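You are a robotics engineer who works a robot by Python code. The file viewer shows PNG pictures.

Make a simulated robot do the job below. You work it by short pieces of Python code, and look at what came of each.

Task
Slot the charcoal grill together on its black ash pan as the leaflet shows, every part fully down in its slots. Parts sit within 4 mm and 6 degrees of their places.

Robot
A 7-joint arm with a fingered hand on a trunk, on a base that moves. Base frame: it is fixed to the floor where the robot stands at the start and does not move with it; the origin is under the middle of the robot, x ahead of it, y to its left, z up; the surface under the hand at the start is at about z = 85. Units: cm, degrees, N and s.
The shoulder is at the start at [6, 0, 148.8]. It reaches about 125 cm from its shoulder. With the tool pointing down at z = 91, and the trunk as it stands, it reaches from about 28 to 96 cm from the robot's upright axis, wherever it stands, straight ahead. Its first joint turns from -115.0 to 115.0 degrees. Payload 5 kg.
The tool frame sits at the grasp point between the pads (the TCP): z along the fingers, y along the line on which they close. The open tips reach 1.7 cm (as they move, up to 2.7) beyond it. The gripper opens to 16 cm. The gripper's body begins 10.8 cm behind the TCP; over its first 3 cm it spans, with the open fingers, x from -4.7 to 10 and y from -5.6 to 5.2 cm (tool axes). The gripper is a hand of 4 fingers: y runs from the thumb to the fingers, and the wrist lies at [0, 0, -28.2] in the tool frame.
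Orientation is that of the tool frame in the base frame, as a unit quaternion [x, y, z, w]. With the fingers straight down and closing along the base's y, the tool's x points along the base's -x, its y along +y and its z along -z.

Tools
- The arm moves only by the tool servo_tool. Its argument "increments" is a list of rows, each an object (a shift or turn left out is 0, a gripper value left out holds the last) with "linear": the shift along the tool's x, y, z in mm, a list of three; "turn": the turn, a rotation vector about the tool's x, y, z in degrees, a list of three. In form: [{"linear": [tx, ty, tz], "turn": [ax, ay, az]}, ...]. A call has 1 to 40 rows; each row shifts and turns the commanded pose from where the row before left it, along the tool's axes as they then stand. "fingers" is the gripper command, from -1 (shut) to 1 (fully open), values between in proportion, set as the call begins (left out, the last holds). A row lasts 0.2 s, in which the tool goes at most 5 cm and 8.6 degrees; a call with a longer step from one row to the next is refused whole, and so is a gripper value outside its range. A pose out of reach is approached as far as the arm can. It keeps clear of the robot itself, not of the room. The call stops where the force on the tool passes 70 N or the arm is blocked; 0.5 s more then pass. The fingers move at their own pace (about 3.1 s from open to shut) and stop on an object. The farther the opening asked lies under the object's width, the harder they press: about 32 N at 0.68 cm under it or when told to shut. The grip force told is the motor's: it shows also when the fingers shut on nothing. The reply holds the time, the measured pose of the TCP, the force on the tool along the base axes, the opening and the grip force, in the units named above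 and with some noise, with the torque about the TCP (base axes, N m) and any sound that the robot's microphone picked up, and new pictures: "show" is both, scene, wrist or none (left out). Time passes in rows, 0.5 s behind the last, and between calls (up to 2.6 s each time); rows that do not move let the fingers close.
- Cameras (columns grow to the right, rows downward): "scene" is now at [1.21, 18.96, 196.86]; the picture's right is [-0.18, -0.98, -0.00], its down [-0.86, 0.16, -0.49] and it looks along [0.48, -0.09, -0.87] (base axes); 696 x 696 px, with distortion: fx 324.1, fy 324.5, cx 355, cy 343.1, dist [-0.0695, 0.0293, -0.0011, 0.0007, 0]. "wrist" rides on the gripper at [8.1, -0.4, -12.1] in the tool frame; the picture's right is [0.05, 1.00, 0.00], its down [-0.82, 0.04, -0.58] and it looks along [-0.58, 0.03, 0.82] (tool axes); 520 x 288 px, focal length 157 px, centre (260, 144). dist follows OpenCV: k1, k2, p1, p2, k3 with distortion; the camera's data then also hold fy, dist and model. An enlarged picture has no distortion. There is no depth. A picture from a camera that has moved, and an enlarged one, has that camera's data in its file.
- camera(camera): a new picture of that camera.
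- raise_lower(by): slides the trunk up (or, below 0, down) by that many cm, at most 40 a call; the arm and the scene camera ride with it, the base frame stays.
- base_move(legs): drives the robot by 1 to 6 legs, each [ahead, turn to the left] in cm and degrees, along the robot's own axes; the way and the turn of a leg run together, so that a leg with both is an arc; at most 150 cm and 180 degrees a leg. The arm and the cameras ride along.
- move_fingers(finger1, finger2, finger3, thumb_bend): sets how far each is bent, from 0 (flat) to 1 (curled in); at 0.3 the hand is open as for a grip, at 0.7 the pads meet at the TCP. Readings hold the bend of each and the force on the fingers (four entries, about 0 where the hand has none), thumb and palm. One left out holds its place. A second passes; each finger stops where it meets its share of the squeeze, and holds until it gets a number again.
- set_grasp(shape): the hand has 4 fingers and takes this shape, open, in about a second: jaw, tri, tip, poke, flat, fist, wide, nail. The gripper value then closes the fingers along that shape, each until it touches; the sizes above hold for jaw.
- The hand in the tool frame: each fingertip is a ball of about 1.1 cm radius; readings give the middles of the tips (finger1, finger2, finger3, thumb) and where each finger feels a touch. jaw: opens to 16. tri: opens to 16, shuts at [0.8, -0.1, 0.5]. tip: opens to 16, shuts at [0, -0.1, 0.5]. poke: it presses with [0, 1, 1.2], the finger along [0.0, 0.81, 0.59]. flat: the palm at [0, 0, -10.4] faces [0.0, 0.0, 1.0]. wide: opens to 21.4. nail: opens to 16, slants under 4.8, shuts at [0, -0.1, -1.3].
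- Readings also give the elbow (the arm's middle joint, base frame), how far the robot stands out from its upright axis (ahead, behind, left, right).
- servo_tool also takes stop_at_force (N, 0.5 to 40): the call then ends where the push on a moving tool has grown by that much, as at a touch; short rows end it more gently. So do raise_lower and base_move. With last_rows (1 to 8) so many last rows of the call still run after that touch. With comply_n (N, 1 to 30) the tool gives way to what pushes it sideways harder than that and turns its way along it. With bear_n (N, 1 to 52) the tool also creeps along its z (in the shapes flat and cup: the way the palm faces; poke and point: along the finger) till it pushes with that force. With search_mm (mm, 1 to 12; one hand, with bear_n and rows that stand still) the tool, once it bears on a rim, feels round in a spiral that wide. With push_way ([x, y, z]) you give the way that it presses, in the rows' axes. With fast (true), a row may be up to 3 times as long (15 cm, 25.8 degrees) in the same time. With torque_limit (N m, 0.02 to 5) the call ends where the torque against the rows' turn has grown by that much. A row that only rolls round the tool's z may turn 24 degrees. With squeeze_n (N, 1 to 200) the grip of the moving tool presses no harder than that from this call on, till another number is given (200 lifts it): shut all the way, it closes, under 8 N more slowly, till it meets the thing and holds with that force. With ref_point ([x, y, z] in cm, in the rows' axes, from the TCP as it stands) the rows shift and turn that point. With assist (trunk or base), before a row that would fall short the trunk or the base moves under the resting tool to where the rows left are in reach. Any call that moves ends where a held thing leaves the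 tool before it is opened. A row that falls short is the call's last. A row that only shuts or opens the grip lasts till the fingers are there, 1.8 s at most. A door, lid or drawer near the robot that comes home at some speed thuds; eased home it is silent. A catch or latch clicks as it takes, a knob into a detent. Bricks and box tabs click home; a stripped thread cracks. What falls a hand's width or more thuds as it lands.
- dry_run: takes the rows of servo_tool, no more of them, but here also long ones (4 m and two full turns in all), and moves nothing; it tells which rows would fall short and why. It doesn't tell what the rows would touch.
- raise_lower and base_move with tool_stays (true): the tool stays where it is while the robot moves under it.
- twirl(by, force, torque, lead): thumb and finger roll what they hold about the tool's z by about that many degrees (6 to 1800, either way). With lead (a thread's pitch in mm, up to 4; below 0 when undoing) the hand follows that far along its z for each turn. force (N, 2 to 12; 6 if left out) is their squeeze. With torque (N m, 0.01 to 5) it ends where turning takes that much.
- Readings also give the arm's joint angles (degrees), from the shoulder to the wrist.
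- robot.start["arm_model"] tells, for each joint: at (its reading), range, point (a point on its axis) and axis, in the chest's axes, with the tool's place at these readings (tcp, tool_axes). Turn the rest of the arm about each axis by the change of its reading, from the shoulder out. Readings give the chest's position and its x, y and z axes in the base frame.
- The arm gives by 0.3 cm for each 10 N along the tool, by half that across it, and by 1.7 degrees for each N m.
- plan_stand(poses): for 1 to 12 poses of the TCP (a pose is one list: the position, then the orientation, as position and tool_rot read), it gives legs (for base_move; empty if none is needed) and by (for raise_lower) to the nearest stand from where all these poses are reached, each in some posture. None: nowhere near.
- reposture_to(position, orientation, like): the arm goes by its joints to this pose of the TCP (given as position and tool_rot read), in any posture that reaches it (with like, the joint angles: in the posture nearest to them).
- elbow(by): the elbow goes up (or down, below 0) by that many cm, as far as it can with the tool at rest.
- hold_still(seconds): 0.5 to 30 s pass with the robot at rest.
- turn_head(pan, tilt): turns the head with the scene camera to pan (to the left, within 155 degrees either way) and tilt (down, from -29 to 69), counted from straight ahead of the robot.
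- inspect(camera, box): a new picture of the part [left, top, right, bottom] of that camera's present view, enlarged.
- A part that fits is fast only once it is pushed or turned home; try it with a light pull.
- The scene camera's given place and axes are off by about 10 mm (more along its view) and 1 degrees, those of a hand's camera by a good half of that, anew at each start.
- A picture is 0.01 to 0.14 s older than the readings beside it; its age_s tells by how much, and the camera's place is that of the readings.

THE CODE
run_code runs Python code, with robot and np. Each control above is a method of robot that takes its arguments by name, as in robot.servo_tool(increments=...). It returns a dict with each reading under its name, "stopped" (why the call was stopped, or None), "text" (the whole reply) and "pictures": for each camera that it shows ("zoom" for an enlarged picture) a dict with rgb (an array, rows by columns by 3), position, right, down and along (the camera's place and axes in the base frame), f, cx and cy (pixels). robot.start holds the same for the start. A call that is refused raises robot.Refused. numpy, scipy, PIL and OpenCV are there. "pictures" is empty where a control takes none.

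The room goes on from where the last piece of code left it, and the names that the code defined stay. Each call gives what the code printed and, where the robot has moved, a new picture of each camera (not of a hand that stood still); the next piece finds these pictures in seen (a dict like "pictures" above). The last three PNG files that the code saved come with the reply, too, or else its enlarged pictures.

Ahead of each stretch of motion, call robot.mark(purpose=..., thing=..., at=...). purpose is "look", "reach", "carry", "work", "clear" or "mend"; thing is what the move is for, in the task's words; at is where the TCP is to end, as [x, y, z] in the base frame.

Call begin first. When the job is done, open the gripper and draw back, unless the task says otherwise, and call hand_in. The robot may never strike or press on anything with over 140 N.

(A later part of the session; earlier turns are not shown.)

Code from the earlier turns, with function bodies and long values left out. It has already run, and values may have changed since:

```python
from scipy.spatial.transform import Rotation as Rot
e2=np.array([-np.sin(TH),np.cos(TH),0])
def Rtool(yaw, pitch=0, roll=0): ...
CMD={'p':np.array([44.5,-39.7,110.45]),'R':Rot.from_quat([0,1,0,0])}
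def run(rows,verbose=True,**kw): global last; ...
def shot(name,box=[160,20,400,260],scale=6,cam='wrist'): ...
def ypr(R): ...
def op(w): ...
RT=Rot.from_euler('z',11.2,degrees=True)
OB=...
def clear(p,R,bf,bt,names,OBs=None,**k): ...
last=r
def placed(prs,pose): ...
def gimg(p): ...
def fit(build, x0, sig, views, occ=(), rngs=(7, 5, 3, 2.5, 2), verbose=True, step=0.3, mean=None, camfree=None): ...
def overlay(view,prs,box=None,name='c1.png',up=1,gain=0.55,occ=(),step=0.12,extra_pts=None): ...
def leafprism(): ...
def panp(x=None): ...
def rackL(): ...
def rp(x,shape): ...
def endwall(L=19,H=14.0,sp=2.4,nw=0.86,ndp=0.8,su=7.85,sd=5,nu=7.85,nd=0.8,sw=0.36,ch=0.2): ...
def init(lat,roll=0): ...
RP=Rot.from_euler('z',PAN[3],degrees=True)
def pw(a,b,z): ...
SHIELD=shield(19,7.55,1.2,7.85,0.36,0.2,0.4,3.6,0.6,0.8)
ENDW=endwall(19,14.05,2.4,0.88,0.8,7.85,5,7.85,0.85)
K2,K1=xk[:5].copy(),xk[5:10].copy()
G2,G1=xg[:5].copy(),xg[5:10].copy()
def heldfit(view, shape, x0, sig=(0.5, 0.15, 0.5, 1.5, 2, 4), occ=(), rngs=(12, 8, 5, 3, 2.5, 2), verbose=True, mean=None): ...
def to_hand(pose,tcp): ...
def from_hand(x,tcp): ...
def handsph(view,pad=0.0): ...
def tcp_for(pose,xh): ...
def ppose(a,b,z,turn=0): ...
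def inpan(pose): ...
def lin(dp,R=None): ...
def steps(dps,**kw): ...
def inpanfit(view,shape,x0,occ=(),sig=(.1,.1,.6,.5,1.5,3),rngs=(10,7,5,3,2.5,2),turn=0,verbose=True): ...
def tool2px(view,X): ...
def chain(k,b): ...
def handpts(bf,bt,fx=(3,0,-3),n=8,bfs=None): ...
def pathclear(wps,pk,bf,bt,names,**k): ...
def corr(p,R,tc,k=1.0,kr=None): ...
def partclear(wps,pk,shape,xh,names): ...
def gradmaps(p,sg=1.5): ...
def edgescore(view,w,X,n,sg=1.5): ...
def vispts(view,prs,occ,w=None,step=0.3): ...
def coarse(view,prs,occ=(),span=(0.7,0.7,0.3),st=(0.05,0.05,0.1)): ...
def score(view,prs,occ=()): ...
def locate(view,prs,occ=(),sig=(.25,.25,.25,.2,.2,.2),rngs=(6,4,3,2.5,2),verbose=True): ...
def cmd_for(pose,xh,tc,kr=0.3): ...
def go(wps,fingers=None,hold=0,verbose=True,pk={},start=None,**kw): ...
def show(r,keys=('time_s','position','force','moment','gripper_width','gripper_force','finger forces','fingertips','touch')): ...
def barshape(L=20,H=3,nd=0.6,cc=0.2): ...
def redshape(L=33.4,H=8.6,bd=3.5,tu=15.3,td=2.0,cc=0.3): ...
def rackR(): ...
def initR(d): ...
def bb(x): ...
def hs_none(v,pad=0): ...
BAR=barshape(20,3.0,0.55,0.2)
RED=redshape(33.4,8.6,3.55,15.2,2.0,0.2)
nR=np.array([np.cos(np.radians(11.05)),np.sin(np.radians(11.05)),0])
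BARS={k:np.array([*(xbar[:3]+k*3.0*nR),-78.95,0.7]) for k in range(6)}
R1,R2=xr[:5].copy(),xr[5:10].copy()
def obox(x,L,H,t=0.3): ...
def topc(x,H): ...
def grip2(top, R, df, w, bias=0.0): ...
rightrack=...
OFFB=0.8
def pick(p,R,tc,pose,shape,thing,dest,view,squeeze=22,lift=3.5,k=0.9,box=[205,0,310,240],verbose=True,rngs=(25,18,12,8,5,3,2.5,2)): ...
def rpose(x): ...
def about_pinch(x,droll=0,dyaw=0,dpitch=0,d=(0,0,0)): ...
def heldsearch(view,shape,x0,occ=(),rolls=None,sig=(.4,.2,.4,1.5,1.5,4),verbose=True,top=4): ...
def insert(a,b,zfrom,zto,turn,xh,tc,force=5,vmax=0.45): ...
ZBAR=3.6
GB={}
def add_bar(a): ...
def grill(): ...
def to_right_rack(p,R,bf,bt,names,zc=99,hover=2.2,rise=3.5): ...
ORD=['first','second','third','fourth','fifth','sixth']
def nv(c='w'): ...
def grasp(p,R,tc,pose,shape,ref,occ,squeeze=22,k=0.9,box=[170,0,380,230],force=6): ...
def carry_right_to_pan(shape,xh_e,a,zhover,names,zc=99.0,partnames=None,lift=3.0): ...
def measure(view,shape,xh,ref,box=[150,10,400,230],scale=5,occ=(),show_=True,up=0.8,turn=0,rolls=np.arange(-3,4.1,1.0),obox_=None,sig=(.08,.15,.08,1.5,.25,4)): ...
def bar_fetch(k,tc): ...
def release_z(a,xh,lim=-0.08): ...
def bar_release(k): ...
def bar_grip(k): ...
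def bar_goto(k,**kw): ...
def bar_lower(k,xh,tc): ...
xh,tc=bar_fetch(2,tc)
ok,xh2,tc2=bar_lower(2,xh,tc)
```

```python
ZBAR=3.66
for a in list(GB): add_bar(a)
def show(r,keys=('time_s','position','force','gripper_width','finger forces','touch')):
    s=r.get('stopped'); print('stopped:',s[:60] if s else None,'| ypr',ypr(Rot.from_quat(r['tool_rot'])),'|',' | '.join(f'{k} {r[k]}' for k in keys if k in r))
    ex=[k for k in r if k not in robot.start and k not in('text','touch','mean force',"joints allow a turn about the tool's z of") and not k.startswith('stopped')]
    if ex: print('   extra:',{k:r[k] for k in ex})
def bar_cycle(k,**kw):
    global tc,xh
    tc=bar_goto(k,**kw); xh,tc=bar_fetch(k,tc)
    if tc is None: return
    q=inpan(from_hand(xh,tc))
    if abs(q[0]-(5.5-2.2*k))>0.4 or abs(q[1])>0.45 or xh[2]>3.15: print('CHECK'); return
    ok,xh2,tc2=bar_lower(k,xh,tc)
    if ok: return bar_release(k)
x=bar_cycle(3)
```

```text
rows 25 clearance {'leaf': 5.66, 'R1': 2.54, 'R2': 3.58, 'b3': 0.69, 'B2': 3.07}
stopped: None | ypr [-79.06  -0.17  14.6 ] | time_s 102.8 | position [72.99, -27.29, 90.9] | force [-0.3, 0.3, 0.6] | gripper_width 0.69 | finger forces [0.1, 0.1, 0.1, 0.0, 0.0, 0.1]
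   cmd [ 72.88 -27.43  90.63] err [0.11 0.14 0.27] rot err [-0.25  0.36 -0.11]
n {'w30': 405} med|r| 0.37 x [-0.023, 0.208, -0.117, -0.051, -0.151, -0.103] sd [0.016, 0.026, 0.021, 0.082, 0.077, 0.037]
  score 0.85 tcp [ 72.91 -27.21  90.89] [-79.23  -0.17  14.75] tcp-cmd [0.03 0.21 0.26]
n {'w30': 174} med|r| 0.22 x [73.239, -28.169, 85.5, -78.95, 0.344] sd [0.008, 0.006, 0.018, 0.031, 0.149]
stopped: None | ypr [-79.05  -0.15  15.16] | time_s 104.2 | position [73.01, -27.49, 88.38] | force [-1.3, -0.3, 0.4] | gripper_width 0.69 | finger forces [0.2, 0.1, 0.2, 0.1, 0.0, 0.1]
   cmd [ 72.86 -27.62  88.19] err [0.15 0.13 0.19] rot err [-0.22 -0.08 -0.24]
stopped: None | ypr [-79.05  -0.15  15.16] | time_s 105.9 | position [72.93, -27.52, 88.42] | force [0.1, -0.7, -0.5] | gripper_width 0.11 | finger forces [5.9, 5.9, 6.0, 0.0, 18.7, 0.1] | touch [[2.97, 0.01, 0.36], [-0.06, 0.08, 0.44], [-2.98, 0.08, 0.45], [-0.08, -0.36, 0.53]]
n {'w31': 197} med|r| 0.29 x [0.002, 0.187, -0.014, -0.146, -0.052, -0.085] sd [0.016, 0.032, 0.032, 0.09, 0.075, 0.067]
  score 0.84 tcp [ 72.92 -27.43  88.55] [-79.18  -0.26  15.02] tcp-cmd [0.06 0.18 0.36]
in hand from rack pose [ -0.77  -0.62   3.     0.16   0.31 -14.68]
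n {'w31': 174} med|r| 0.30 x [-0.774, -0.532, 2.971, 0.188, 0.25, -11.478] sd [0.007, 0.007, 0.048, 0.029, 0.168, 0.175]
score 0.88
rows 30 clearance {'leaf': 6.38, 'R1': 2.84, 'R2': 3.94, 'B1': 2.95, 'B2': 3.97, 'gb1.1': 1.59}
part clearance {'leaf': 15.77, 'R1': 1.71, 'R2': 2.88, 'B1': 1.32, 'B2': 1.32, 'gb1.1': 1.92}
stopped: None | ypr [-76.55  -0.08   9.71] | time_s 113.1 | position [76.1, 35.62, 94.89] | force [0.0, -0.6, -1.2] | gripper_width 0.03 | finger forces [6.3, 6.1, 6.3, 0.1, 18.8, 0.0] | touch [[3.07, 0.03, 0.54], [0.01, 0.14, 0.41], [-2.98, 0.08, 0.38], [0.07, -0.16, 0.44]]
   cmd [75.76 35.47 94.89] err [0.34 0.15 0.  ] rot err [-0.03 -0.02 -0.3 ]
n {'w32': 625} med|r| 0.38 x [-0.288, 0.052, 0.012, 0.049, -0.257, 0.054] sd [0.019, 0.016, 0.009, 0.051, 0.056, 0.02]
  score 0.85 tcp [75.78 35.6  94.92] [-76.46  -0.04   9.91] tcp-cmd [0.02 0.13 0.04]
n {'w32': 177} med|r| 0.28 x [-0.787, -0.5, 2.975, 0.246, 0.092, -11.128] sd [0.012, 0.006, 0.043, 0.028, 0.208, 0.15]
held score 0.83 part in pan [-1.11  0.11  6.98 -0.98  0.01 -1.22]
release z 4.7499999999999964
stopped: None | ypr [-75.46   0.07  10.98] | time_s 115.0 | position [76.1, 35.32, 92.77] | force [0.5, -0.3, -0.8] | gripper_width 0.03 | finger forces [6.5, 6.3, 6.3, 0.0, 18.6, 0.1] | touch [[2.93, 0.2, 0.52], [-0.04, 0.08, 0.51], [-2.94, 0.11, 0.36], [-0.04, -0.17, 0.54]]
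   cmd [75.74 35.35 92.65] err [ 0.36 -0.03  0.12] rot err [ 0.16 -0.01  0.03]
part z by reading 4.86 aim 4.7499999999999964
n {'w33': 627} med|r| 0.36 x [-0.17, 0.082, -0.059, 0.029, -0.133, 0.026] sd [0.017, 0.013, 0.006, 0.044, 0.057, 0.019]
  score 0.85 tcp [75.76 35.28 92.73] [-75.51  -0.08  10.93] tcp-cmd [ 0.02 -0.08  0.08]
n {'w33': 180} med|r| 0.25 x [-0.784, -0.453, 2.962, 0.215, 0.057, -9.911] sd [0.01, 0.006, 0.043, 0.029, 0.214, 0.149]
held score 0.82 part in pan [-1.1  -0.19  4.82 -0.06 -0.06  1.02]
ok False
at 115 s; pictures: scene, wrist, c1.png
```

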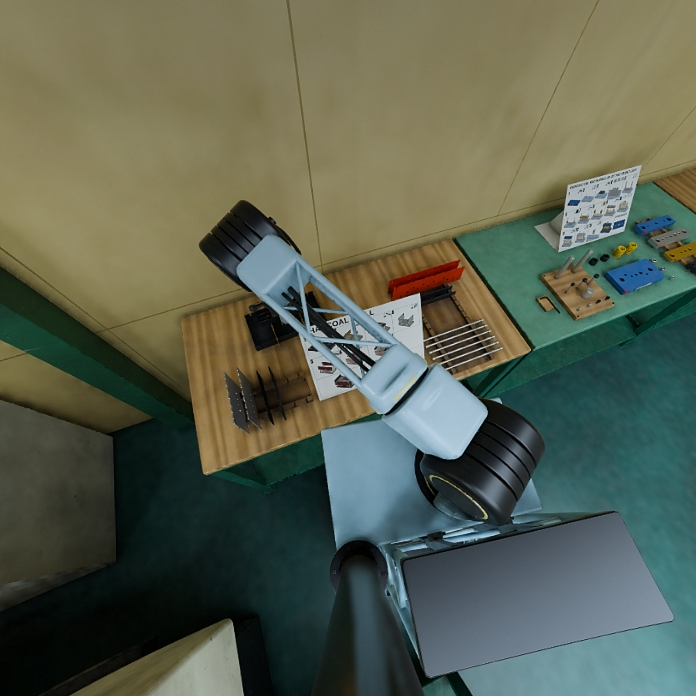

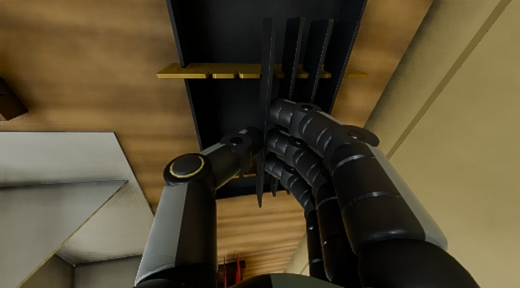

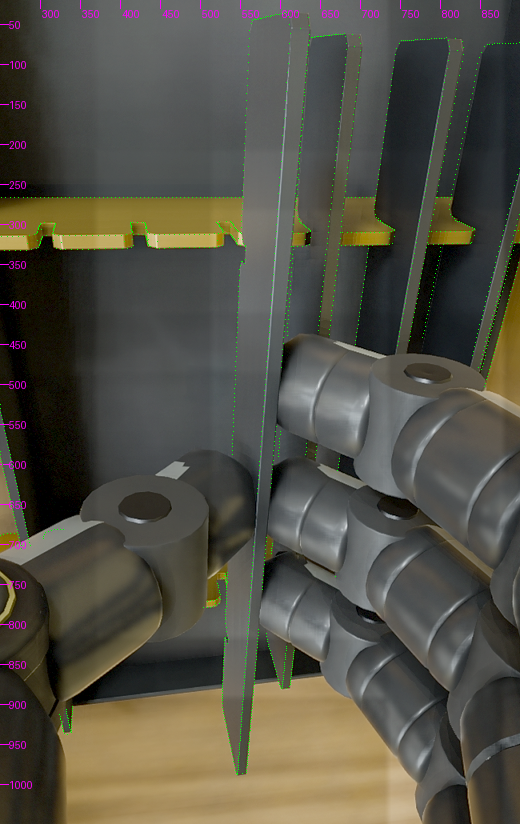

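```python
def nudge(da,db,dz=0):
    d=RP.apply([da,db,dz]); return steps([d*0.5,d*0.5])
nudge(0,0.12,-0.04)
xh2,tc2=measure(nv(),BAR,xh,grill(),turn=-90,rolls=np.arange(-1,3.1,1.0),show_=False)
q=inpan(from_hand(xh2,tc2))
if abs(q[1])<0.12: x=bar_release(3)
```

```text
stopped: None | ypr [-75.46   0.07  10.98] | time_s 115.5 | position [75.9, 35.5, 92.78] | force [0.2, 0.2, -1.2] | gripper_width 0.03 | finger forces [6.2, 6.1, 6.3, 0.0, 18.9, 0.1] | touch [[3.02, 0.03, 0.56], [0.03, 0.06, 0.5], [-2.97, 0.09, 0.37], [0.0, -0.13, 0.49]]
n {'w34': 630} med|r| 0.39 x [-0.177, 0.047, -0.031, -0.02, -0.055, -0.086] sd [0.017, 0.013, 0.006, 0.045, 0.058, 0.019]
  score 0.85 tcp [75.69 35.43 92.77] [-75.48  -0.07  10.95] tcp-cmd [-0.02 -0.04  0.16]
n {'w34': 183} med|r| 0.25 x [-0.786, -0.455, 2.953, 0.191, 0.074, -9.931] sd [0.01, 0.006, 0.041, 0.028, 0.209, 0.15]
held score 0.83 part in pan [-1.13 -0.03  4.87 -0.05 -0.04  1.02]
stopped: None | ypr [-75.47  -0.07  10.79] | time_s 117.0 | position [75.88, 35.53, 92.77] | force [-1.0, 0.0, 0.2] | gripper_width 0.69 | finger forces [0.4, 0.1, 0.0, 0.1, 0.0, 0.0] | touch [[2.97, 1.99, 1.41], None, None, None]
n {'w35': 602} med|r| 0.42 x [-0.165, 0.07, -0.022, -0.098, -0.002, -0.101] sd [0.02, 0.011, 0.007, 0.039, 0.069, 0.018]
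  score 0.81 tcp [75.68 35.47 92.78] [-75.48  -0.14  10.88] tcp-cmd [-0.03  0.    0.17]
(0.74, array([-1.09, -0.03,  3.63,  0.16, -0.22,  0.02]))
(0.71, array([-1.09, -0.03,  3.66,  0.1 , -0.02, -0.37]))
(0.41, array([-1.11, -0.03,  4.8 ,  0.22, -0.11, -0.18]))
at 117 s; pictures: scene, wrist, c1.png
```

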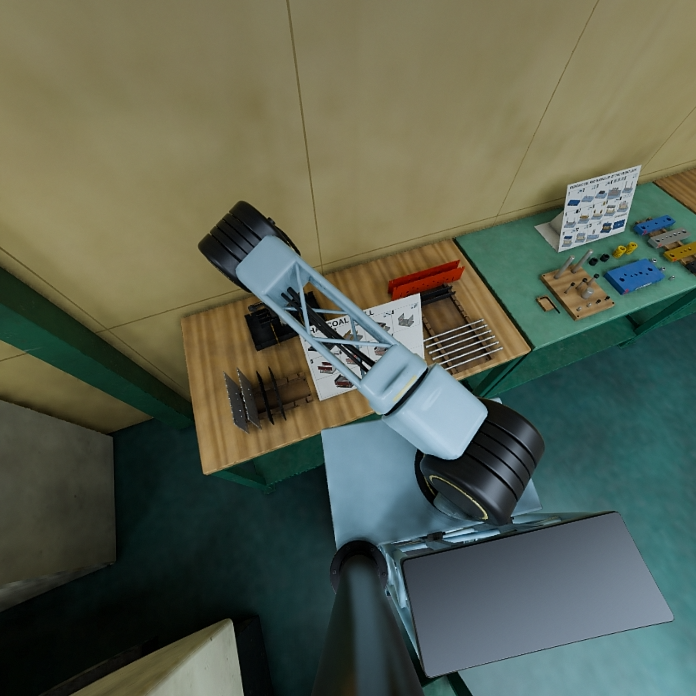

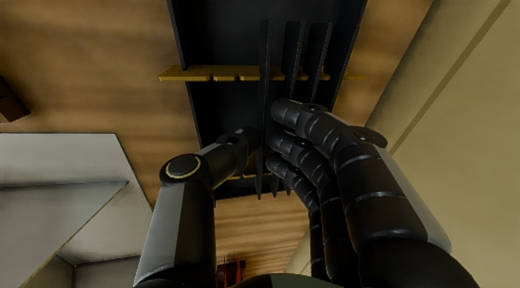

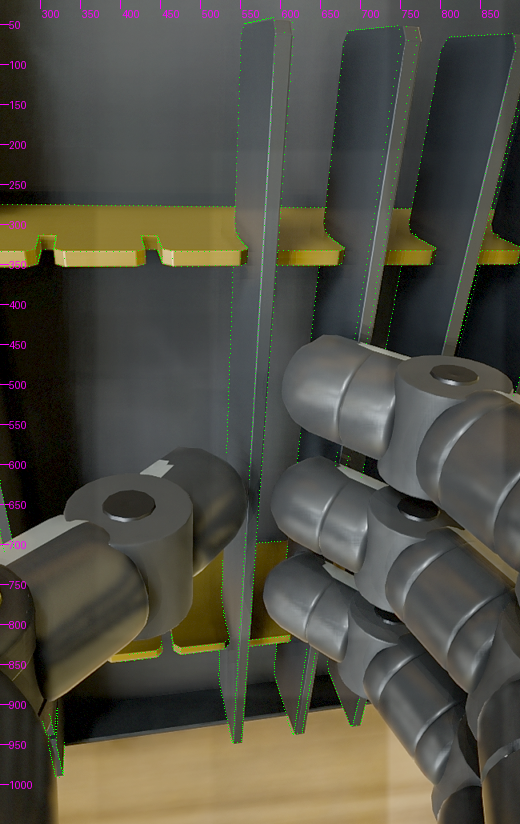

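```python
def bar_fetch(k,tc):
    a=5.5-2.2*k; p,R,bf,bt=bar_grip(k)
    xh=grasp(p,R,tc,rpose(BARS[k]),BAR,rightrack(range(k+1,6)),rackR())
    if xh is None or xh[2]>3.08 or last['gripper_force']<15: print('CHECK'); return xh,None
    xe=about_pinch(xh,-10.2-xh[5],0.4-xh[3]); xe[2]+=0.03
    wps,pk,c,c2=carry_right_to_pan(BAR,xe,a-0.03,5.6+1.2,['leaf','R1','R2','B1','B2','gb%.1f'%(a+2.2)],zc=99.3)
    if c['leaf']<3 or min(c2.values())<0.6 or c['R1']<-0.1: print('CHECK path'); return xh,None
    robot.mark(purpose='carry',thing=ORD[k]+' black bar',at=[float(x) for x in tcp_for(ppose(a,0,4.8,-90),xe)[0]])
    r=go(wps,pk=pk,hold=1)
    return measure(nv(),BAR,xe,grill(),turn=-90,obox_=[250,20,900,1050],show_=False)
def bar_lower(k,xh,tc):
    a=5.5-2.2*k; zr=release_z(a,xh); q=inpan(from_hand(xh,tc)); print('release z',zr)
    r=insert(a+0.02,0.4*np.clip(q[1],-.15,.15),5.9,zr,-90,xh,tc,force=4,vmax=0.4)
    xh2,tc2=measure(nv(),BAR,xh,grill(),turn=-90,rolls=np.arange(-1,3.1,1.0),show_=False)
    q=inpan(from_hand(xh2,tc2)); ok=abs(q[0]-a)<0.14 and abs(q[1])<0.14 and abs(q[3]+90)<0.6 and q[2]<zr+0.2 and abs(q[5])<2.5
    print('ok',ok); return ok,xh2,tc2
x=bar_cycle(4)
```

```text
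rows 24 clearance {'leaf': 7.17, 'R1': 2.17, 'R2': 3.99, 'b4': 0.69, 'B2': 3.15}
stopped: None | ypr [-79.38  -0.16  14.92] | time_s 122.5 | position [75.87, -26.84, 90.81] | force [-0.1, 1.0, 0.1] | gripper_width 0.8 | finger forces [0.0, 0.0, 0.0, 0.1, 0.0, 0.1]
   cmd [ 75.83 -26.85  90.63] err [0.04 0.01 0.18] rot err [-0.18  0.05 -0.43]
n {'w36': 362} med|r| 0.24 x [-0.091, 0.374, -0.046, -0.08, -0.03, -0.129] sd [0.017, 0.02, 0.013, 0.064, 0.068, 0.027]
  score 0.86 tcp [ 75.82 -26.71  90.81] [-79.42  -0.11  14.75] tcp-cmd [-0.01  0.14  0.18]
n {'w36': 177} med|r| 0.22 x [76.177, -27.597, 85.494, -78.964, 0.208] sd [0.007, 0.006, 0.018, 0.031, 0.145]
stopped: None | ypr [-78.79  -0.08  14.94] | time_s 124.2 | position [75.97, -26.95, 88.44] | force [-0.3, -0.6, 0.1] | gripper_width 0.8 | finger forces [0.0, 0.0, 0.2, 0.1, 0.0, 0.0]
   cmd [ 75.84 -26.98  88.26] err [0.13 0.03 0.18] rot err [-0.16  0.16 -0.08]
stopped: None | ypr [-78.87   0.02  14.86] | time_s 125.6 | position [75.94, -26.92, 88.39] | force [-1.7, -1.5, 0.2] | gripper_width 0.11 | finger forces [5.4, 6.5, 5.4, 0.0, 18.6, 0.0] | touch [[2.96, 0.07, 0.41], [-0.06, 0.09, 0.36], [-3.05, 0.13, 0.4], [0.05, -0.14, 0.46]]
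n {'w37': 136} med|r| 0.21 x [0.012, 0.208, -0.072, -0.091, -0.058, 0.019] sd [0.022, 0.035, 0.042, 0.097, 0.091, 0.063]
  score 0.88 tcp [ 75.84 -26.87  88.48] [-78.88   0.    14.75] tcp-cmd [-0.01  0.1   0.22]
in hand from rack pose [ -0.77  -0.57   2.94  -0.08  -0.02 -14.55]
n {'w37': 175} med|r| 0.38 x [-0.767, -0.519, 2.935, -0.053, -0.068, -11.467] sd [0.006, 0.007, 0.034, 0.031, 0.163, 0.166]
score 0.87
rows 29 clearance {'leaf': 7.47, 'R1': 2.4, 'R2': 4.28, 'B1': 2.84, 'B2': 3.88, 'gb-1.1': 1.5}
part clearance {'leaf': 17.13, 'R1': 1.58, 'R2': 3.86, 'B1': 1.22, 'B2': 1.22, 'gb-1.1': 1.94}
stopped: None | ypr [-75.78   0.37  10.18] | time_s 132.7 | position [74.1, 34.87, 94.79] | force [0.4, -0.1, -1.0] | gripper_width 0.11 | finger forces [6.2, 6.4, 6.2, 0.0, 18.7, 0.1] | touch [[2.96, 0.09, 0.36], [-0.06, 0.18, 0.36], [-2.98, 0.1, 0.49], [-0.05, -0.12, 0.51]]
   cmd [73.6  34.88 94.73] err [ 0.5  -0.01  0.06] rot err [ 0.21  0.07 -0.17]
n {'w38': 633} med|r| 0.25 x [-0.221, 0.155, -0.131, -0.103, 0.066, 0.065] sd [0.019, 0.018, 0.009, 0.057, 0.06, 0.019]
  score 0.88 tcp [73.73 34.87 94.74] [-75.83   0.26   9.84] tcp-cmd [ 0.13 -0.01  0.01]
n {'w38': 175} med|r| 0.29 x [-0.76, -0.456, 3.011, 0.283, -0.066, -10.327] sd [0.016, 0.006, 0.041, 0.028, 0.212, 0.139]
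held score 0.85 part in pan [-3.22 -0.03  6.77 -0.33  0.15 -0.48]
release z 4.699999999999996
stopped: None | ypr [-75.72  -0.02  10.63] | time_s 134.5 | position [73.78, 35.06, 92.83] | force [-0.3, 0.3, -1.2] | gripper_width 0.11 | finger forces [5.8, 6.3, 6.7, 0.0, 18.6, 0.0] | touch [[3.04, 0.07, 0.38], [0.08, 0.13, 0.39], [-2.94, 0.15, 0.35], [0.02, -0.24, 0.52]]
   cmd [73.51 34.89 92.66] err [0.27 0.17 0.17] rot err [-0.18 -0.   -0.33]
part z by reading 4.81 aim 4.699999999999996
n {'w39': 663} med|r| 0.28 x [-0.254, 0.205, -0.097, -0.087, 0.178, -0.039] sd [0.014, 0.012, 0.008, 0.042, 0.051, 0.017]
  score 0.88 tcp [73.54 35.   92.84] [-75.78   0.02  10.31] tcp-cmd [0.03 0.11 0.18]
n {'w39': 179} med|r| 0.24 x [-0.765, -0.392, 3.026, 0.469, -0.081, -8.818] sd [0.014, 0.006, 0.042, 0.029, 0.216, 0.144]
held score 0.80 part in pan [-3.28  0.12  4.87 -0.11 -0.14  1.49]
ok True
stopped: None | ypr [-75.89  -0.1   10.7 ] | time_s 135.8 | position [73.77, 35.08, 92.81] | force [-0.6, 0.0, -0.1] | gripper_width 0.82 | finger forces [0.1, 0.3, 0.0, 0.0, 0.0, 0.0]
n {'w40': 696} med|r| 0.36 x [-0.293, 0.195, -0.128, -0.084, 0.007, -0.012] sd [0.014, 0.011, 0.008, 0.038, 0.051, 0.016]
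  score 0.89 tcp [73.53 35.01 92.8 ] [-75.8   -0.02  10.45] tcp-cmd [0.02 0.13 0.15]
(0.76, array([-3.29, -0.02,  3.62, -0.11, -0.16, -0.  ]))
(0.74, array([-3.3 , -0.01,  3.66, -0.16,  0.1 , -0.43]))
(0.41, array([-3.32, -0.02,  4.82, -0.02,  0.01, -0.39]))
at 136 s; pictures: scene, wrist, c1.png
```

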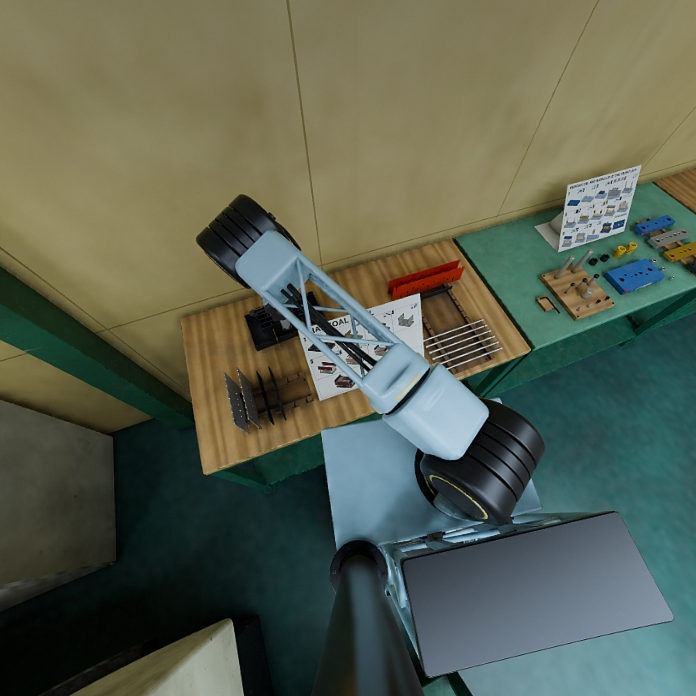

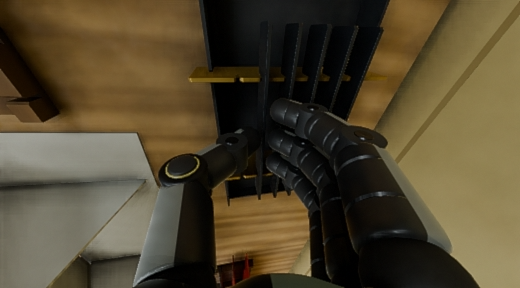

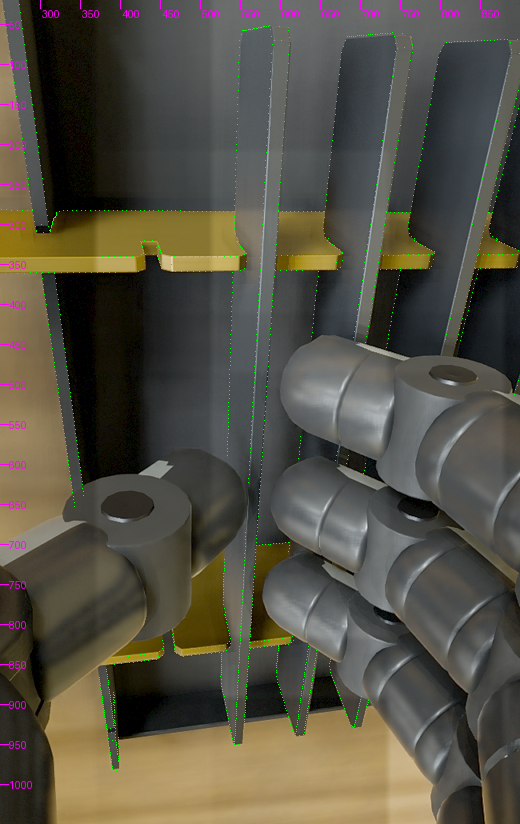

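```python
for roll in (-19,-21,-23):
    R=Rtool(-78.95,0,roll); p,bf,bt,gap,dz=grip2(topc(BARS[5],3)+e2*OFFB,R,0.2,0.75,0.04)
    print(roll,'gap %.2f dz %.2f'%(gap,dz),[clear(p+[0,0,h],R,bf,bt,['R1','baseR']) for h in (0,1,2,3,4)])
```

```text
-19 gap 0.30 dz 0.81 [{'R1': -0.11, 'baseR': 0.28}, {'R1': -0.02, 'baseR': 1.28}, {'R1': 0.05, 'baseR': 2.28}, {'R1': 0.11, 'baseR': 3.28}, {'R1': 0.23, 'baseR': 4.28}]
-21 gap 0.27 dz 0.91 [{'R1': 0.11, 'baseR': 0.18}, {'R1': 0.16, 'baseR': 1.18}, {'R1': 0.21, 'baseR': 2.18}, {'R1': 0.23, 'baseR': 3.18}, {'R1': 0.34, 'baseR': 4.18}]
-23 gap 0.23 dz 1.01 [{'R1': 0.34, 'baseR': 0.08}, {'R1': 0.34, 'baseR': 1.08}, {'R1': 0.35, 'baseR': 2.08}, {'R1': 0.35, 'baseR': 3.08}, {'R1': 0.44, 'baseR': 4.08}]
at 136 s; pictures: none, as the robot has not moved
```

```python
def bar_grip(k):
    R=Rtool(-78.95,0,-21.5); p,bf,bt,gap,dz=grip2(topc(BARS[k],3)+e2*OFFB,R,0.24,0.75,0.04); return p,R,bf,bt
k=5; p,R,bf,bt=bar_grip(k)
wps,pk,c=to_right_rack(p-nR*0.35,R,bf,bt,['leaf','R1','R2','b5','B2'])
assert c['leaf']>3 and c['R1']>0.35
robot.mark(purpose='reach',thing='sixth black bar',at=[float(x) for x in p])
r=go(wps,pk=pk,hold=1)
v=nv(); shot(v,[150,0,410,220],5); tc=locate(v,rightrack([5]),occ=rackR())
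BARS[5]=fit(lambda x:rp(x,BAR),BARS[5],[.08,.08,.02,.2,1],[v],occ=rackR(),rngs=(4,3,2))
overlay(v,rightrack([5]),occ=rackR(),up=0.7)
```

```text
rows 24 clearance {'leaf': 7.11, 'R1': 0.59, 'R2': 4.45, 'b5': 0.79, 'B2': 3.16}
stopped: None | ypr [-79.46  -0.16  21.26] | time_s 141.2 | position [78.47, -26.24, 90.71] | force [0.1, 0.2, 0.5] | gripper_width 0.83 | finger forces [0.0, 0.0, 0.1, 0.0, 0.1, 0.0]
   cmd [ 78.4  -26.35  90.51] err [0.07 0.11 0.2 ] rot err [-0.2   0.2  -0.51]
n {'w41': 296} med|r| 0.20 x [-0.073, 0.267, -0.049, -0.089, -0.117, -0.087] sd [0.02, 0.018, 0.01, 0.052, 0.073, 0.027]
  score 0.79 tcp [ 78.35 -26.27  90.78] [-79.42  -0.2   21.37] tcp-cmd [-0.05  0.08  0.27]
n {'w41': 175} med|r| 0.32 x [79.139, -27.019, 85.492, -78.938, 0.287] sd [0.008, 0.006, 0.016, 0.033, 0.156]
at 141 s; pictures: scene, wrist, c1.png
```

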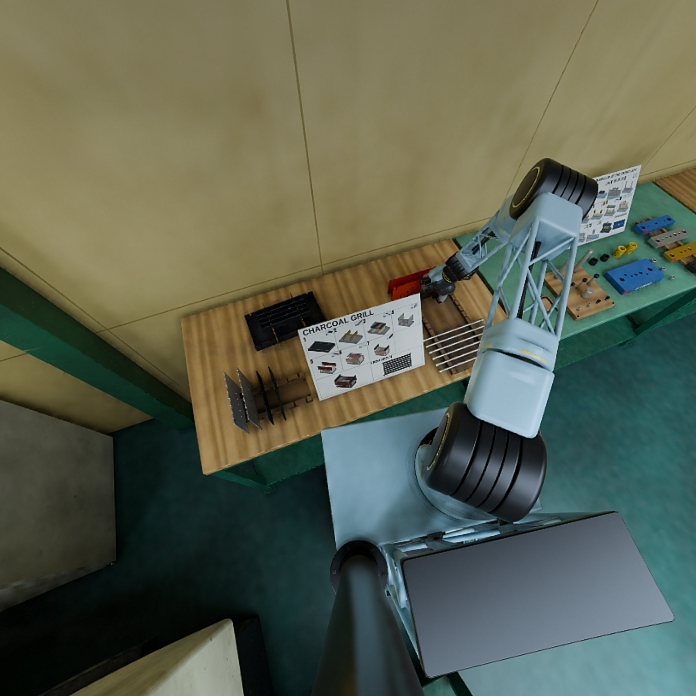

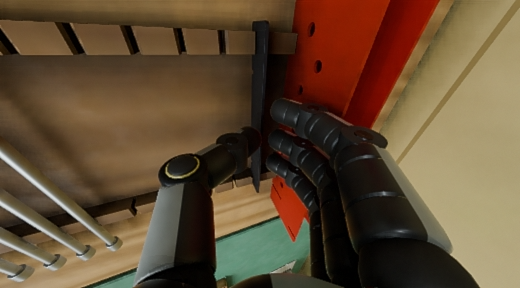

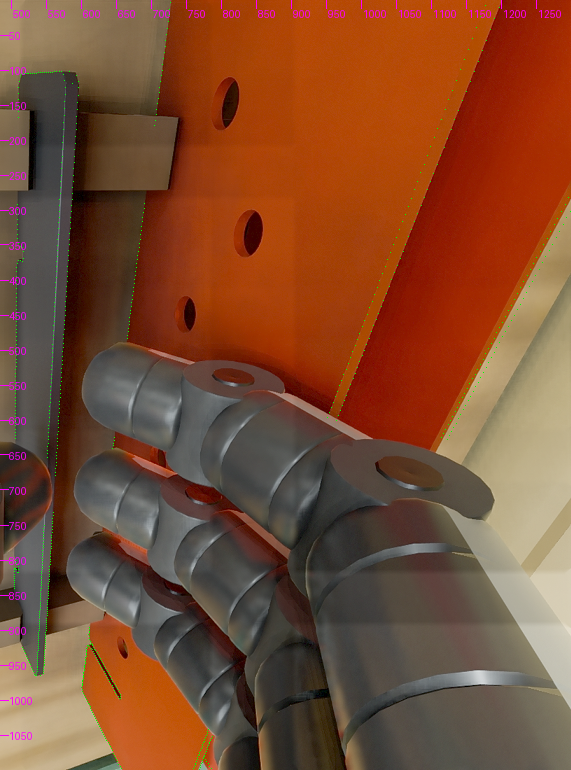

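```python
R1=fit(lambda x:rp(x,RED),R1,[.15,.15,.1,.3,2],[v,'w0','s0','w14'],occ=rackR()+rp(BARS[5],BAR)+[leafprism()],rngs=(14,9,5,3,2)); OB['R1']=obox(R1,33.4,8.6)
xh,tc=bar_fetch(5,tc)
if tc is not None:
    q=inpan(from_hand(xh,tc))
    if abs(q[0]+5.5)<0.4 and abs(q[1])<0.45 and xh[2]<3.15:
        ok,xh2,tc2=bar_lower(5,xh,tc)
        if ok: x=bar_release(5)
```

```text
n {'w41': 122, 'w0': 286, 's0': 362, 'w14': 0} med|r| 0.25 x [83.043, -26.222, 85.534, -78.941, 0.223] sd [0.009, 0.009, 0.011, 0.024, 0.074]
stopped: None | ypr [-78.9   -0.28  21.43] | time_s 142.8 | position [78.75, -26.29, 88.25] | force [0.3, -0.5, -0.5] | gripper_width 0.83 | finger forces [0.1, 0.0, 0.1, 0.0, 0.0, 0.0]
   cmd [ 78.8  -26.35  88.07] err [-0.05  0.06  0.18] rot err [-0.4   0.06 -0.19]
stopped: None | ypr [-78.89  -0.2   21.36] | time_s 144.3 | position [78.72, -26.29, 88.22] | force [-1.7, -1.4, 0.3] | gripper_width 0.26 | finger forces [5.2, 5.3, 4.9, 0.0, 17.5, 0.1] | touch [[3.05, 0.07, 0.32], [0.01, 0.04, 0.27], [-2.97, 0.15, 0.3], [-0.02, -0.27, 0.57]]
n {'w42': 68} med|r| 0.21 x [0.097, 0.032, -0.071, 0.034, -0.07, -0.024] sd [0.071, 0.122, 0.03, 0.138, 0.184, 0.094]
  score 0.90 tcp [ 78.83 -26.48  88.14] [-78.87  -0.04  21.31] tcp-cmd [ 0.03 -0.13  0.08]
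in hand from rack pose [ -0.59  -0.78   2.54  -0.08   0.01 -21.02]
n {'w42': 167} med|r| 0.63 x [-0.645, -0.709, 2.497, -0.053, -0.115, -17.559] sd [0.023, 0.007, 0.036, 0.033, 0.178, 0.174]
score 0.80
rows 29 clearance {'leaf': 6.91, 'R1': 0.19, 'R2': 4.4, 'B1': 2.61, 'B2': 3.55, 'gb-3.3': 1.17}
part clearance {'leaf': 18.0, 'R1': 1.93, 'R2': 4.84, 'B1': 1.22, 'B2': 1.22, 'gb-3.3': 1.94}
stopped: None | ypr [-75.49   0.02  10.14] | time_s 151.2 | position [71.75, 34.19, 94.48] | force [0.3, -0.1, -1.9] | gripper_width 0.23 | finger forces [5.5, 5.4, 5.2, 0.0, 16.1, 0.0] | touch [[3.01, 0.0, 0.4], [0.01, 0.1, 0.42], [-2.97, 0.15, 0.43], [0.08, -0.21, 0.47]]
   cmd [71.56 34.21 94.35] err [ 0.19 -0.02  0.13] rot err [-0.22  0.    0.09]
n {'w43': 768} med|r| 0.34 x [-0.143, 0.128, -0.051, -0.062, -0.035, 0.06] sd [0.014, 0.018, 0.009, 0.057, 0.046, 0.018]
  score 0.88 tcp [71.56 34.27 94.52] [-75.51  -0.11  10.12] tcp-cmd [0.   0.05 0.16]
n {'w43': 199} med|r| 0.30 x [-0.799, -0.471, 2.67, 0.659, -0.015, -11.155] sd [0.007, 0.005, 0.037, 0.025, 0.195, 0.124]
held score 0.95 part in pan [-5.53 -0.12  6.89  0.36 -0.24 -1.04]
release z 5.049999999999995
stopped: None | ypr [-76.12   0.16  10.81] | time_s 152.9 | position [71.89, 34.37, 92.69] | force [0.1, -0.5, -1.7] | gripper_width 0.23 | finger forces [5.4, 5.4, 5.2, 0.0, 16.2, 0.0] | touch [[3.03, 0.01, 0.4], [-0.06, 0.16, 0.43], [-2.95, 0.11, 0.4], [-0.01, -0.19, 0.51]]
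   cmd [71.55 34.27 92.52] err [0.34 0.1  0.17] rot err [-0.27  0.33 -0.25]
part z by reading 5.10 aim 5.049999999999995
n {'w44': 728} med|r| 0.35 x [-0.253, 0.135, -0.074, -0.14, -0.067, 0.001] sd [0.011, 0.012, 0.008, 0.041, 0.04, 0.017]
  score 0.89 tcp [71.59 34.36 92.61] [-76.04   0.03  10.75] tcp-cmd [0.04 0.09 0.1 ]
n {'w44': 195} med|r| 0.26 x [-0.798, -0.466, 2.689, 0.73, 0.015, -11.081] sd [0.007, 0.005, 0.038, 0.026, 0.198, 0.123]
held score 0.91 part in pan [-5.45 -0.03  4.97 -0.09 -0.09 -0.34]
ok True
stopped: None | ypr [-76.12   0.16  10.81] | time_s 153.9 | position [71.88, 34.39, 92.71] | force [-1.3, 0.0, 0.3] | gripper_width 0.65 | finger forces [0.0, 0.4, 0.4, 0.1, 0.2, 0.1] | touch [None, [0.02, 1.77, 1.38], None, None]
n {'w45': 712} med|r| 0.36 x [-0.249, 0.129, -0.07, -0.112, -0.037, -0.021] sd [0.013, 0.012, 0.009, 0.042, 0.046, 0.017]
  score 0.87 tcp [71.58 34.39 92.64] [-76.05   0.04  10.74] tcp-cmd [0.03 0.11 0.12]
(0.9, array([-5.49, -0.04,  3.61,  0.02, -0.2 , -1.08]))
(0.86, array([-5.5 , -0.03,  3.65, -0.02,  0.06, -1.57]))
(0.42, array([-5.51, -0.04,  4.68,  0.12,  0.01, -2.14]))
at 154 s; pictures: scene, wrist, c1.png
```

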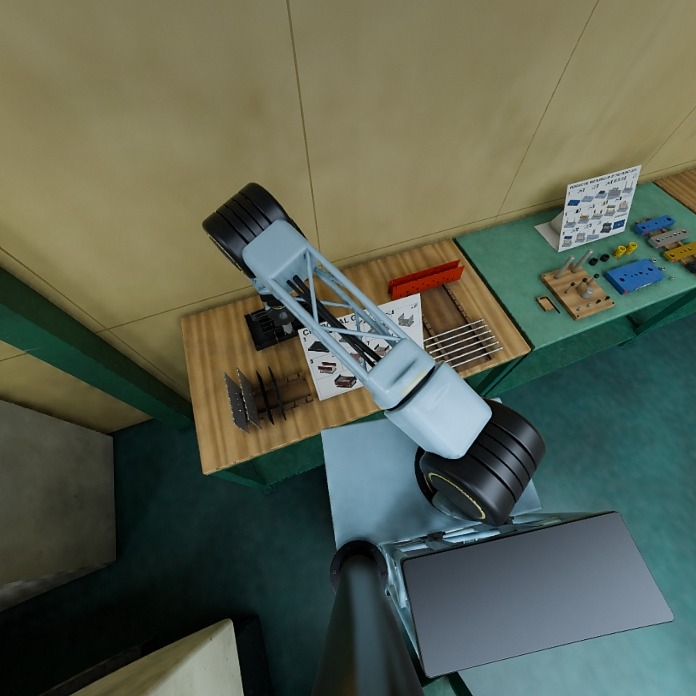

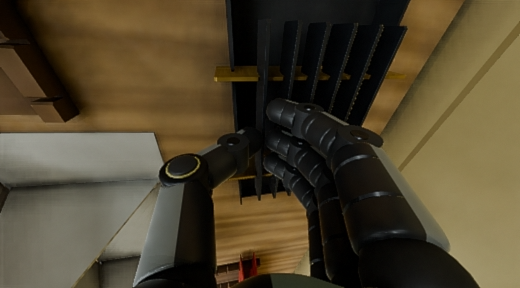

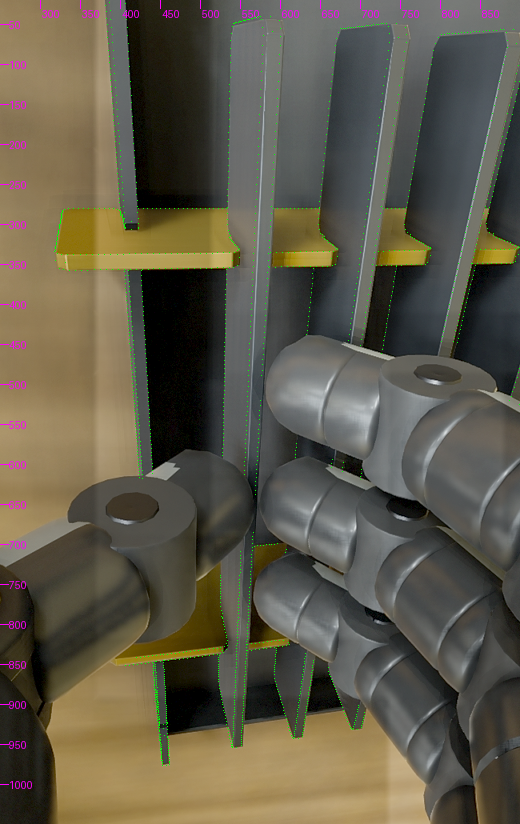

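```python
OB['g1']=obox(G1,19,14.05); OB['g2']=obox(G2,19,14.05); OB['k1']=obox(K1,19,7.55); OB['k2']=obox(K2,19,7.55)
for nm,G,o in (('g1',G1,'g2'),('g2',G2,'g1')):
  for roll in (-3,-5,-7,-9,-12):
    for df in (1.1,1.4):
        R=Rtool(11.08,0,roll); p,bf,bt,gap,dz=grip2(topc(G,14.05),R,df,0.9)
        print(nm,roll,df,'gap %.2f dz %.2f'%(gap,dz),clear(p,R,bf,bt,[o]))
```

```text
g1 -3 1.1 gap 0.53 dz -0.04 {'g2': 0.42}
g1 -3 1.4 gap 0.53 dz -0.04 {'g2': 0.25}
g1 -5 1.1 gap 0.53 dz 0.08 {'g2': 0.29}
g1 -5 1.4 gap 0.53 dz 0.08 {'g2': 0.09}
g1 -7 1.1 gap 0.52 dz 0.19 {'g2': 0.13}
g1 -7 1.4 gap 0.52 dz 0.19 {'g2': -0.1}
g1 -9 1.1 gap 0.51 dz 0.30 {'g2': -0.06}
g1 -9 1.4 gap 0.51 dz 0.30 {'g2': -0.29}
g1 -12 1.1 gap 0.49 dz 0.47 {'g2': -0.34}
g1 -12 1.4 gap 0.49 dz 0.47 {'g2': -0.55}
g2 -3 1.1 gap 0.53 dz -0.04 {'g1': 0.17}
g2 -3 1.4 gap 0.53 dz -0.04 {'g1': 0.04}
g2 -5 1.1 gap 0.53 dz 0.08 {'g1': 0.28}
g2 -5 1.4 gap 0.53 dz 0.08 {'g1': 0.13}
g2 -7 1.1 gap 0.52 dz 0.19 {'g1': 0.38}
g2 -7 1.4 gap 0.52 dz 0.19 {'g1': 0.22}
g2 -9 1.1 gap 0.51 dz 0.30 {'g1': 0.47}
g2 -9 1.4 gap 0.51 dz 0.30 {'g1': 0.31}
g2 -12 1.1 gap 0.49 dz 0.47 {'g1': 0.61}
g2 -12 1.4 gap 0.49 dz 0.47 {'g1': 0.46}
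at 154 s; pictures: none, as the robot has not moved
```

```python
def leftrack(names): 
    d={'k1':(K1,SHIELD),'k2':(K2,SHIELD),'g1':(G1,ENDW),'g2':(G2,ENDW)}; return sum([rp(*d[n]) for n in names],[])
R=Rtool(11.08,0,-6); p,bf,bt,gap,dz=grip2(topc(G2,14.05),R,1.3,1.0); print(p,clear(p,R,bf,bt,['g1']))
wps=[(CMD['p']+[0,0,4],CMD['R']),(RT.apply([69,31,103]),Rtool(-40,0,-8)),(p+[0,0,6.5],R),(p+[0,0,3.2],R)]
pk=dict(vmax=4.2,acc=0.6,v0=0.5,v1=0.3,blend=[1.8,6,2])
c=pathclear(wps,pk,bf,bt,['leaf','g1','g2','k1','B1'])
assert c['leaf']>3 and c['g1']>0.5 and c['g2']>0.4
robot.mark(purpose='reach',thing='first grey end wall',at=[float(x) for x in p])
r=go(wps,pk=pk,hold=1,fingers=op(1.05))
v=nv(); shot(v,[140,0,400,230],5); tc=locate(v,leftrack(['k1','k2','g1','g2']),occ=rackL())
G2=fit(lambda x:rp(x,ENDW),G2,[.05,.05,.02,.2,.5],[v],occ=rackL()+leftrack(['k1','k2','g1']),rngs=(4,3,2))
overlay(v,leftrack(['k1','k2','g1','g2']),occ=rackL(),up=0.7)
```

```text
[43.37 49.04 98.61] {'g1': 0.18}
rows 21 clearance {'leaf': 6.32, 'g1': 2.28, 'g2': 1.08, 'k1': 6.98, 'B1': 1.76}
stopped: None | ypr [10.91 -0.11  5.98] | time_s 158.4 | position [43.7, 49.24, 101.95] | force [-0.1, -0.5, 0.0] | gripper_width 1.0 | finger forces [0.0, 0.1, 0.0, 0.0, 0.0, 0.0]
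   cmd [ 43.37  49.04 101.81] err [0.33 0.2  0.14] rot err [ 0.   -0.11 -0.17]
n {'w46': 959} med|r| 0.36 x [-0.141, -0.172, -0.056, 0.003, -0.071, -0.045] sd [0.009, 0.008, 0.008, 0.024, 0.029, 0.015]
  score 0.89 tcp [ 43.59  49.06 101.87] [10.83 -0.08  5.87] tcp-cmd [0.22 0.02 0.06]
n {'w46': 349} med|r| 0.19 x [43.428, 48.694, 85.445, 11.059, -1.714] sd [0.004, 0.009, 0.011, 0.024, 0.041]
at 158 s; pictures: scene, wrist, c1.png
```

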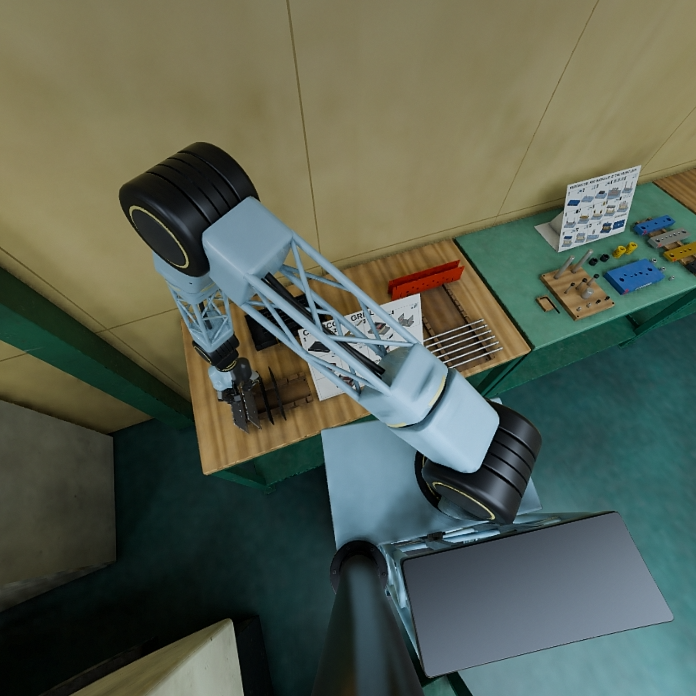

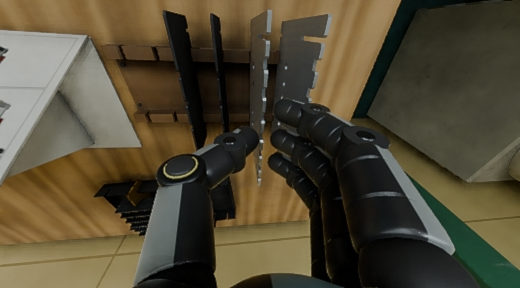

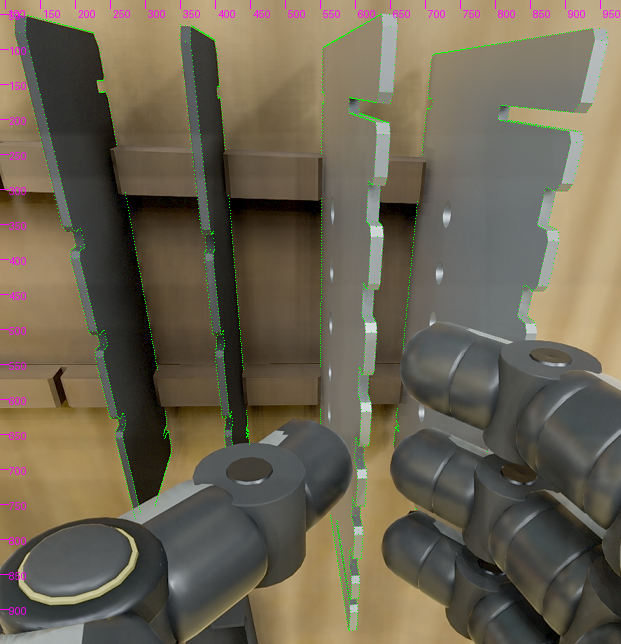

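```python
def grasp(p,R,tc,pose,shape,ref,occ,squeeze=22,k=0.9,box=[170,0,380,230],force=6,pre=1.3):
    pc,Rc=corr(p,R,tc,k,0.5)
    r=go([(pc+[0,0,pre],Rc),(pc,Rc)],stop_at_force=force,pk=dict(vmax=0.5,v0=0.5,v1=0.3,blend=0.3))
    if r['stopped']: return None
    r=run([{}],fingers=-1,squeeze_n=squeeze)
    v=nv(); shot(v,box,5); tc2=locate(v,ref,occ=list(occ)+placed(shape,pose)); xh=to_hand(pose,tc2); print('in hand from rack pose',xh)
    xh,prs=heldfit(v,shape,xh,occ=list(occ)+ref,rngs=(10,6,4,3,2),sig=(.08,.1,.06,.5,.2,2.5)); print('score %.2f'%score(v,prs,list(occ)+ref))
    return xh
R=Rtool(11.08,0,-6); p,bf,bt,gap,dz=grip2(topc(G2,14.05),R,1.35,1.0)
xh=grasp(p,R,tc,rpose(G2),ENDW,leftrack(['k1','k2','g1']),rackL(),squeeze=200,pre=2.2,box=[150,0,400,230])
ZEW=0.6
if xh is not None:
    robot.mark(purpose='carry',thing='first grey end wall',at=[float(x) for x in tcp_for(ppose(0,-12.5,ZEW),xh)[0]])
    r=go([(CMD['p']+[0,0,4],CMD['R'])],pk=dict(vmax=1.0,acc=0.3,v0=0.4,v1=0.6))
    v=nv(); shot(v,[205,0,310,230],6); xh,prs=heldsearch(v,ENDW,xh,rolls=np.arange(-2,2.1,0.4)); overlay(v,prs,up=0.9); print(r['gripper_force'],r['fingertips'])
```

```text
stopped: None | ypr [10.92  0.01  5.88] | time_s 160.2 | position [43.63, 49.26, 98.66] | force [-0.5, 0.0, 0.0] | gripper_width 1.0 | finger forces [0.0, 0.1, 0.0, 0.1, 0.0, 0.0]
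   cmd [43.16 49.01 98.53] err [0.47 0.25 0.13] rot err [-0.18 -0.06 -0.29]
stopped: None | ypr [10.92  0.    5.99] | time_s 162.1 | position [43.58, 49.27, 98.5] | force [-0.2, -0.2, -1.9] | gripper_width 0.0 | finger forces [9.3, 9.5, 9.5, 0.1, 27.9, 0.0] | touch [[2.99, 0.02, 0.44], [-0.01, 0.13, 0.52], [-2.93, 0.09, 0.51], [0.06, -0.17, 0.51]]
n {'w47': 482} med|r| 0.23 x [-0.038, -0.254, -0.009, 0.221, -0.016, -0.113] sd [0.011, 0.015, 0.012, 0.04, 0.034, 0.018]
  score 0.79 tcp [43.36 49.11 98.61] [10.78 -0.07  6.04] tcp-cmd [0.2  0.09 0.08]
in hand from rack pose [ 0.03 -1.8  13.05  0.27  0.09 -7.75]
n {'w47': 355} med|r| 0.18 x [0.049, -1.788, 12.994, 0.222, 0.104, -7.881] sd [0.008, 0.008, 0.009, 0.02, 0.04, 0.036]
score 0.92
stopped: None | ypr [10.91 -0.11  5.98] | time_s 164.2 | position [43.42, 49.31, 102.68] | force [0.2, 0.5, -5.2] | gripper_width 0.0 | finger forces [9.1, 9.4, 9.4, 0.1, 28.0, 0.0] | touch [[3.03, 0.11, 0.51], [-0.01, 0.1, 0.46], [-2.96, -0.02, 0.5], [0.04, -0.2, 0.47]]
   cmd [ 43.16  49.01 102.53] err [0.26 0.3  0.15] rot err [-0.05 -0.16 -0.29]
n {'w48': 360} med|r| 0.13 x [-0.015, -1.77, 13.015, -0.027, -0.227, -7.758] sd [0.007, 0.006, 0.008, 0.017, 0.034, 0.026]
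  held scores [0.91, 0.91, 0.91, 0.91]
31.5 [[3.1, 0.84, 0.62], [0.03, 0.77, 0.58], [-3.02, 0.81, 0.5], [-0.05, -1.12, 0.29]]
at 164 s; pictures: scene, wrist, c1.png
```

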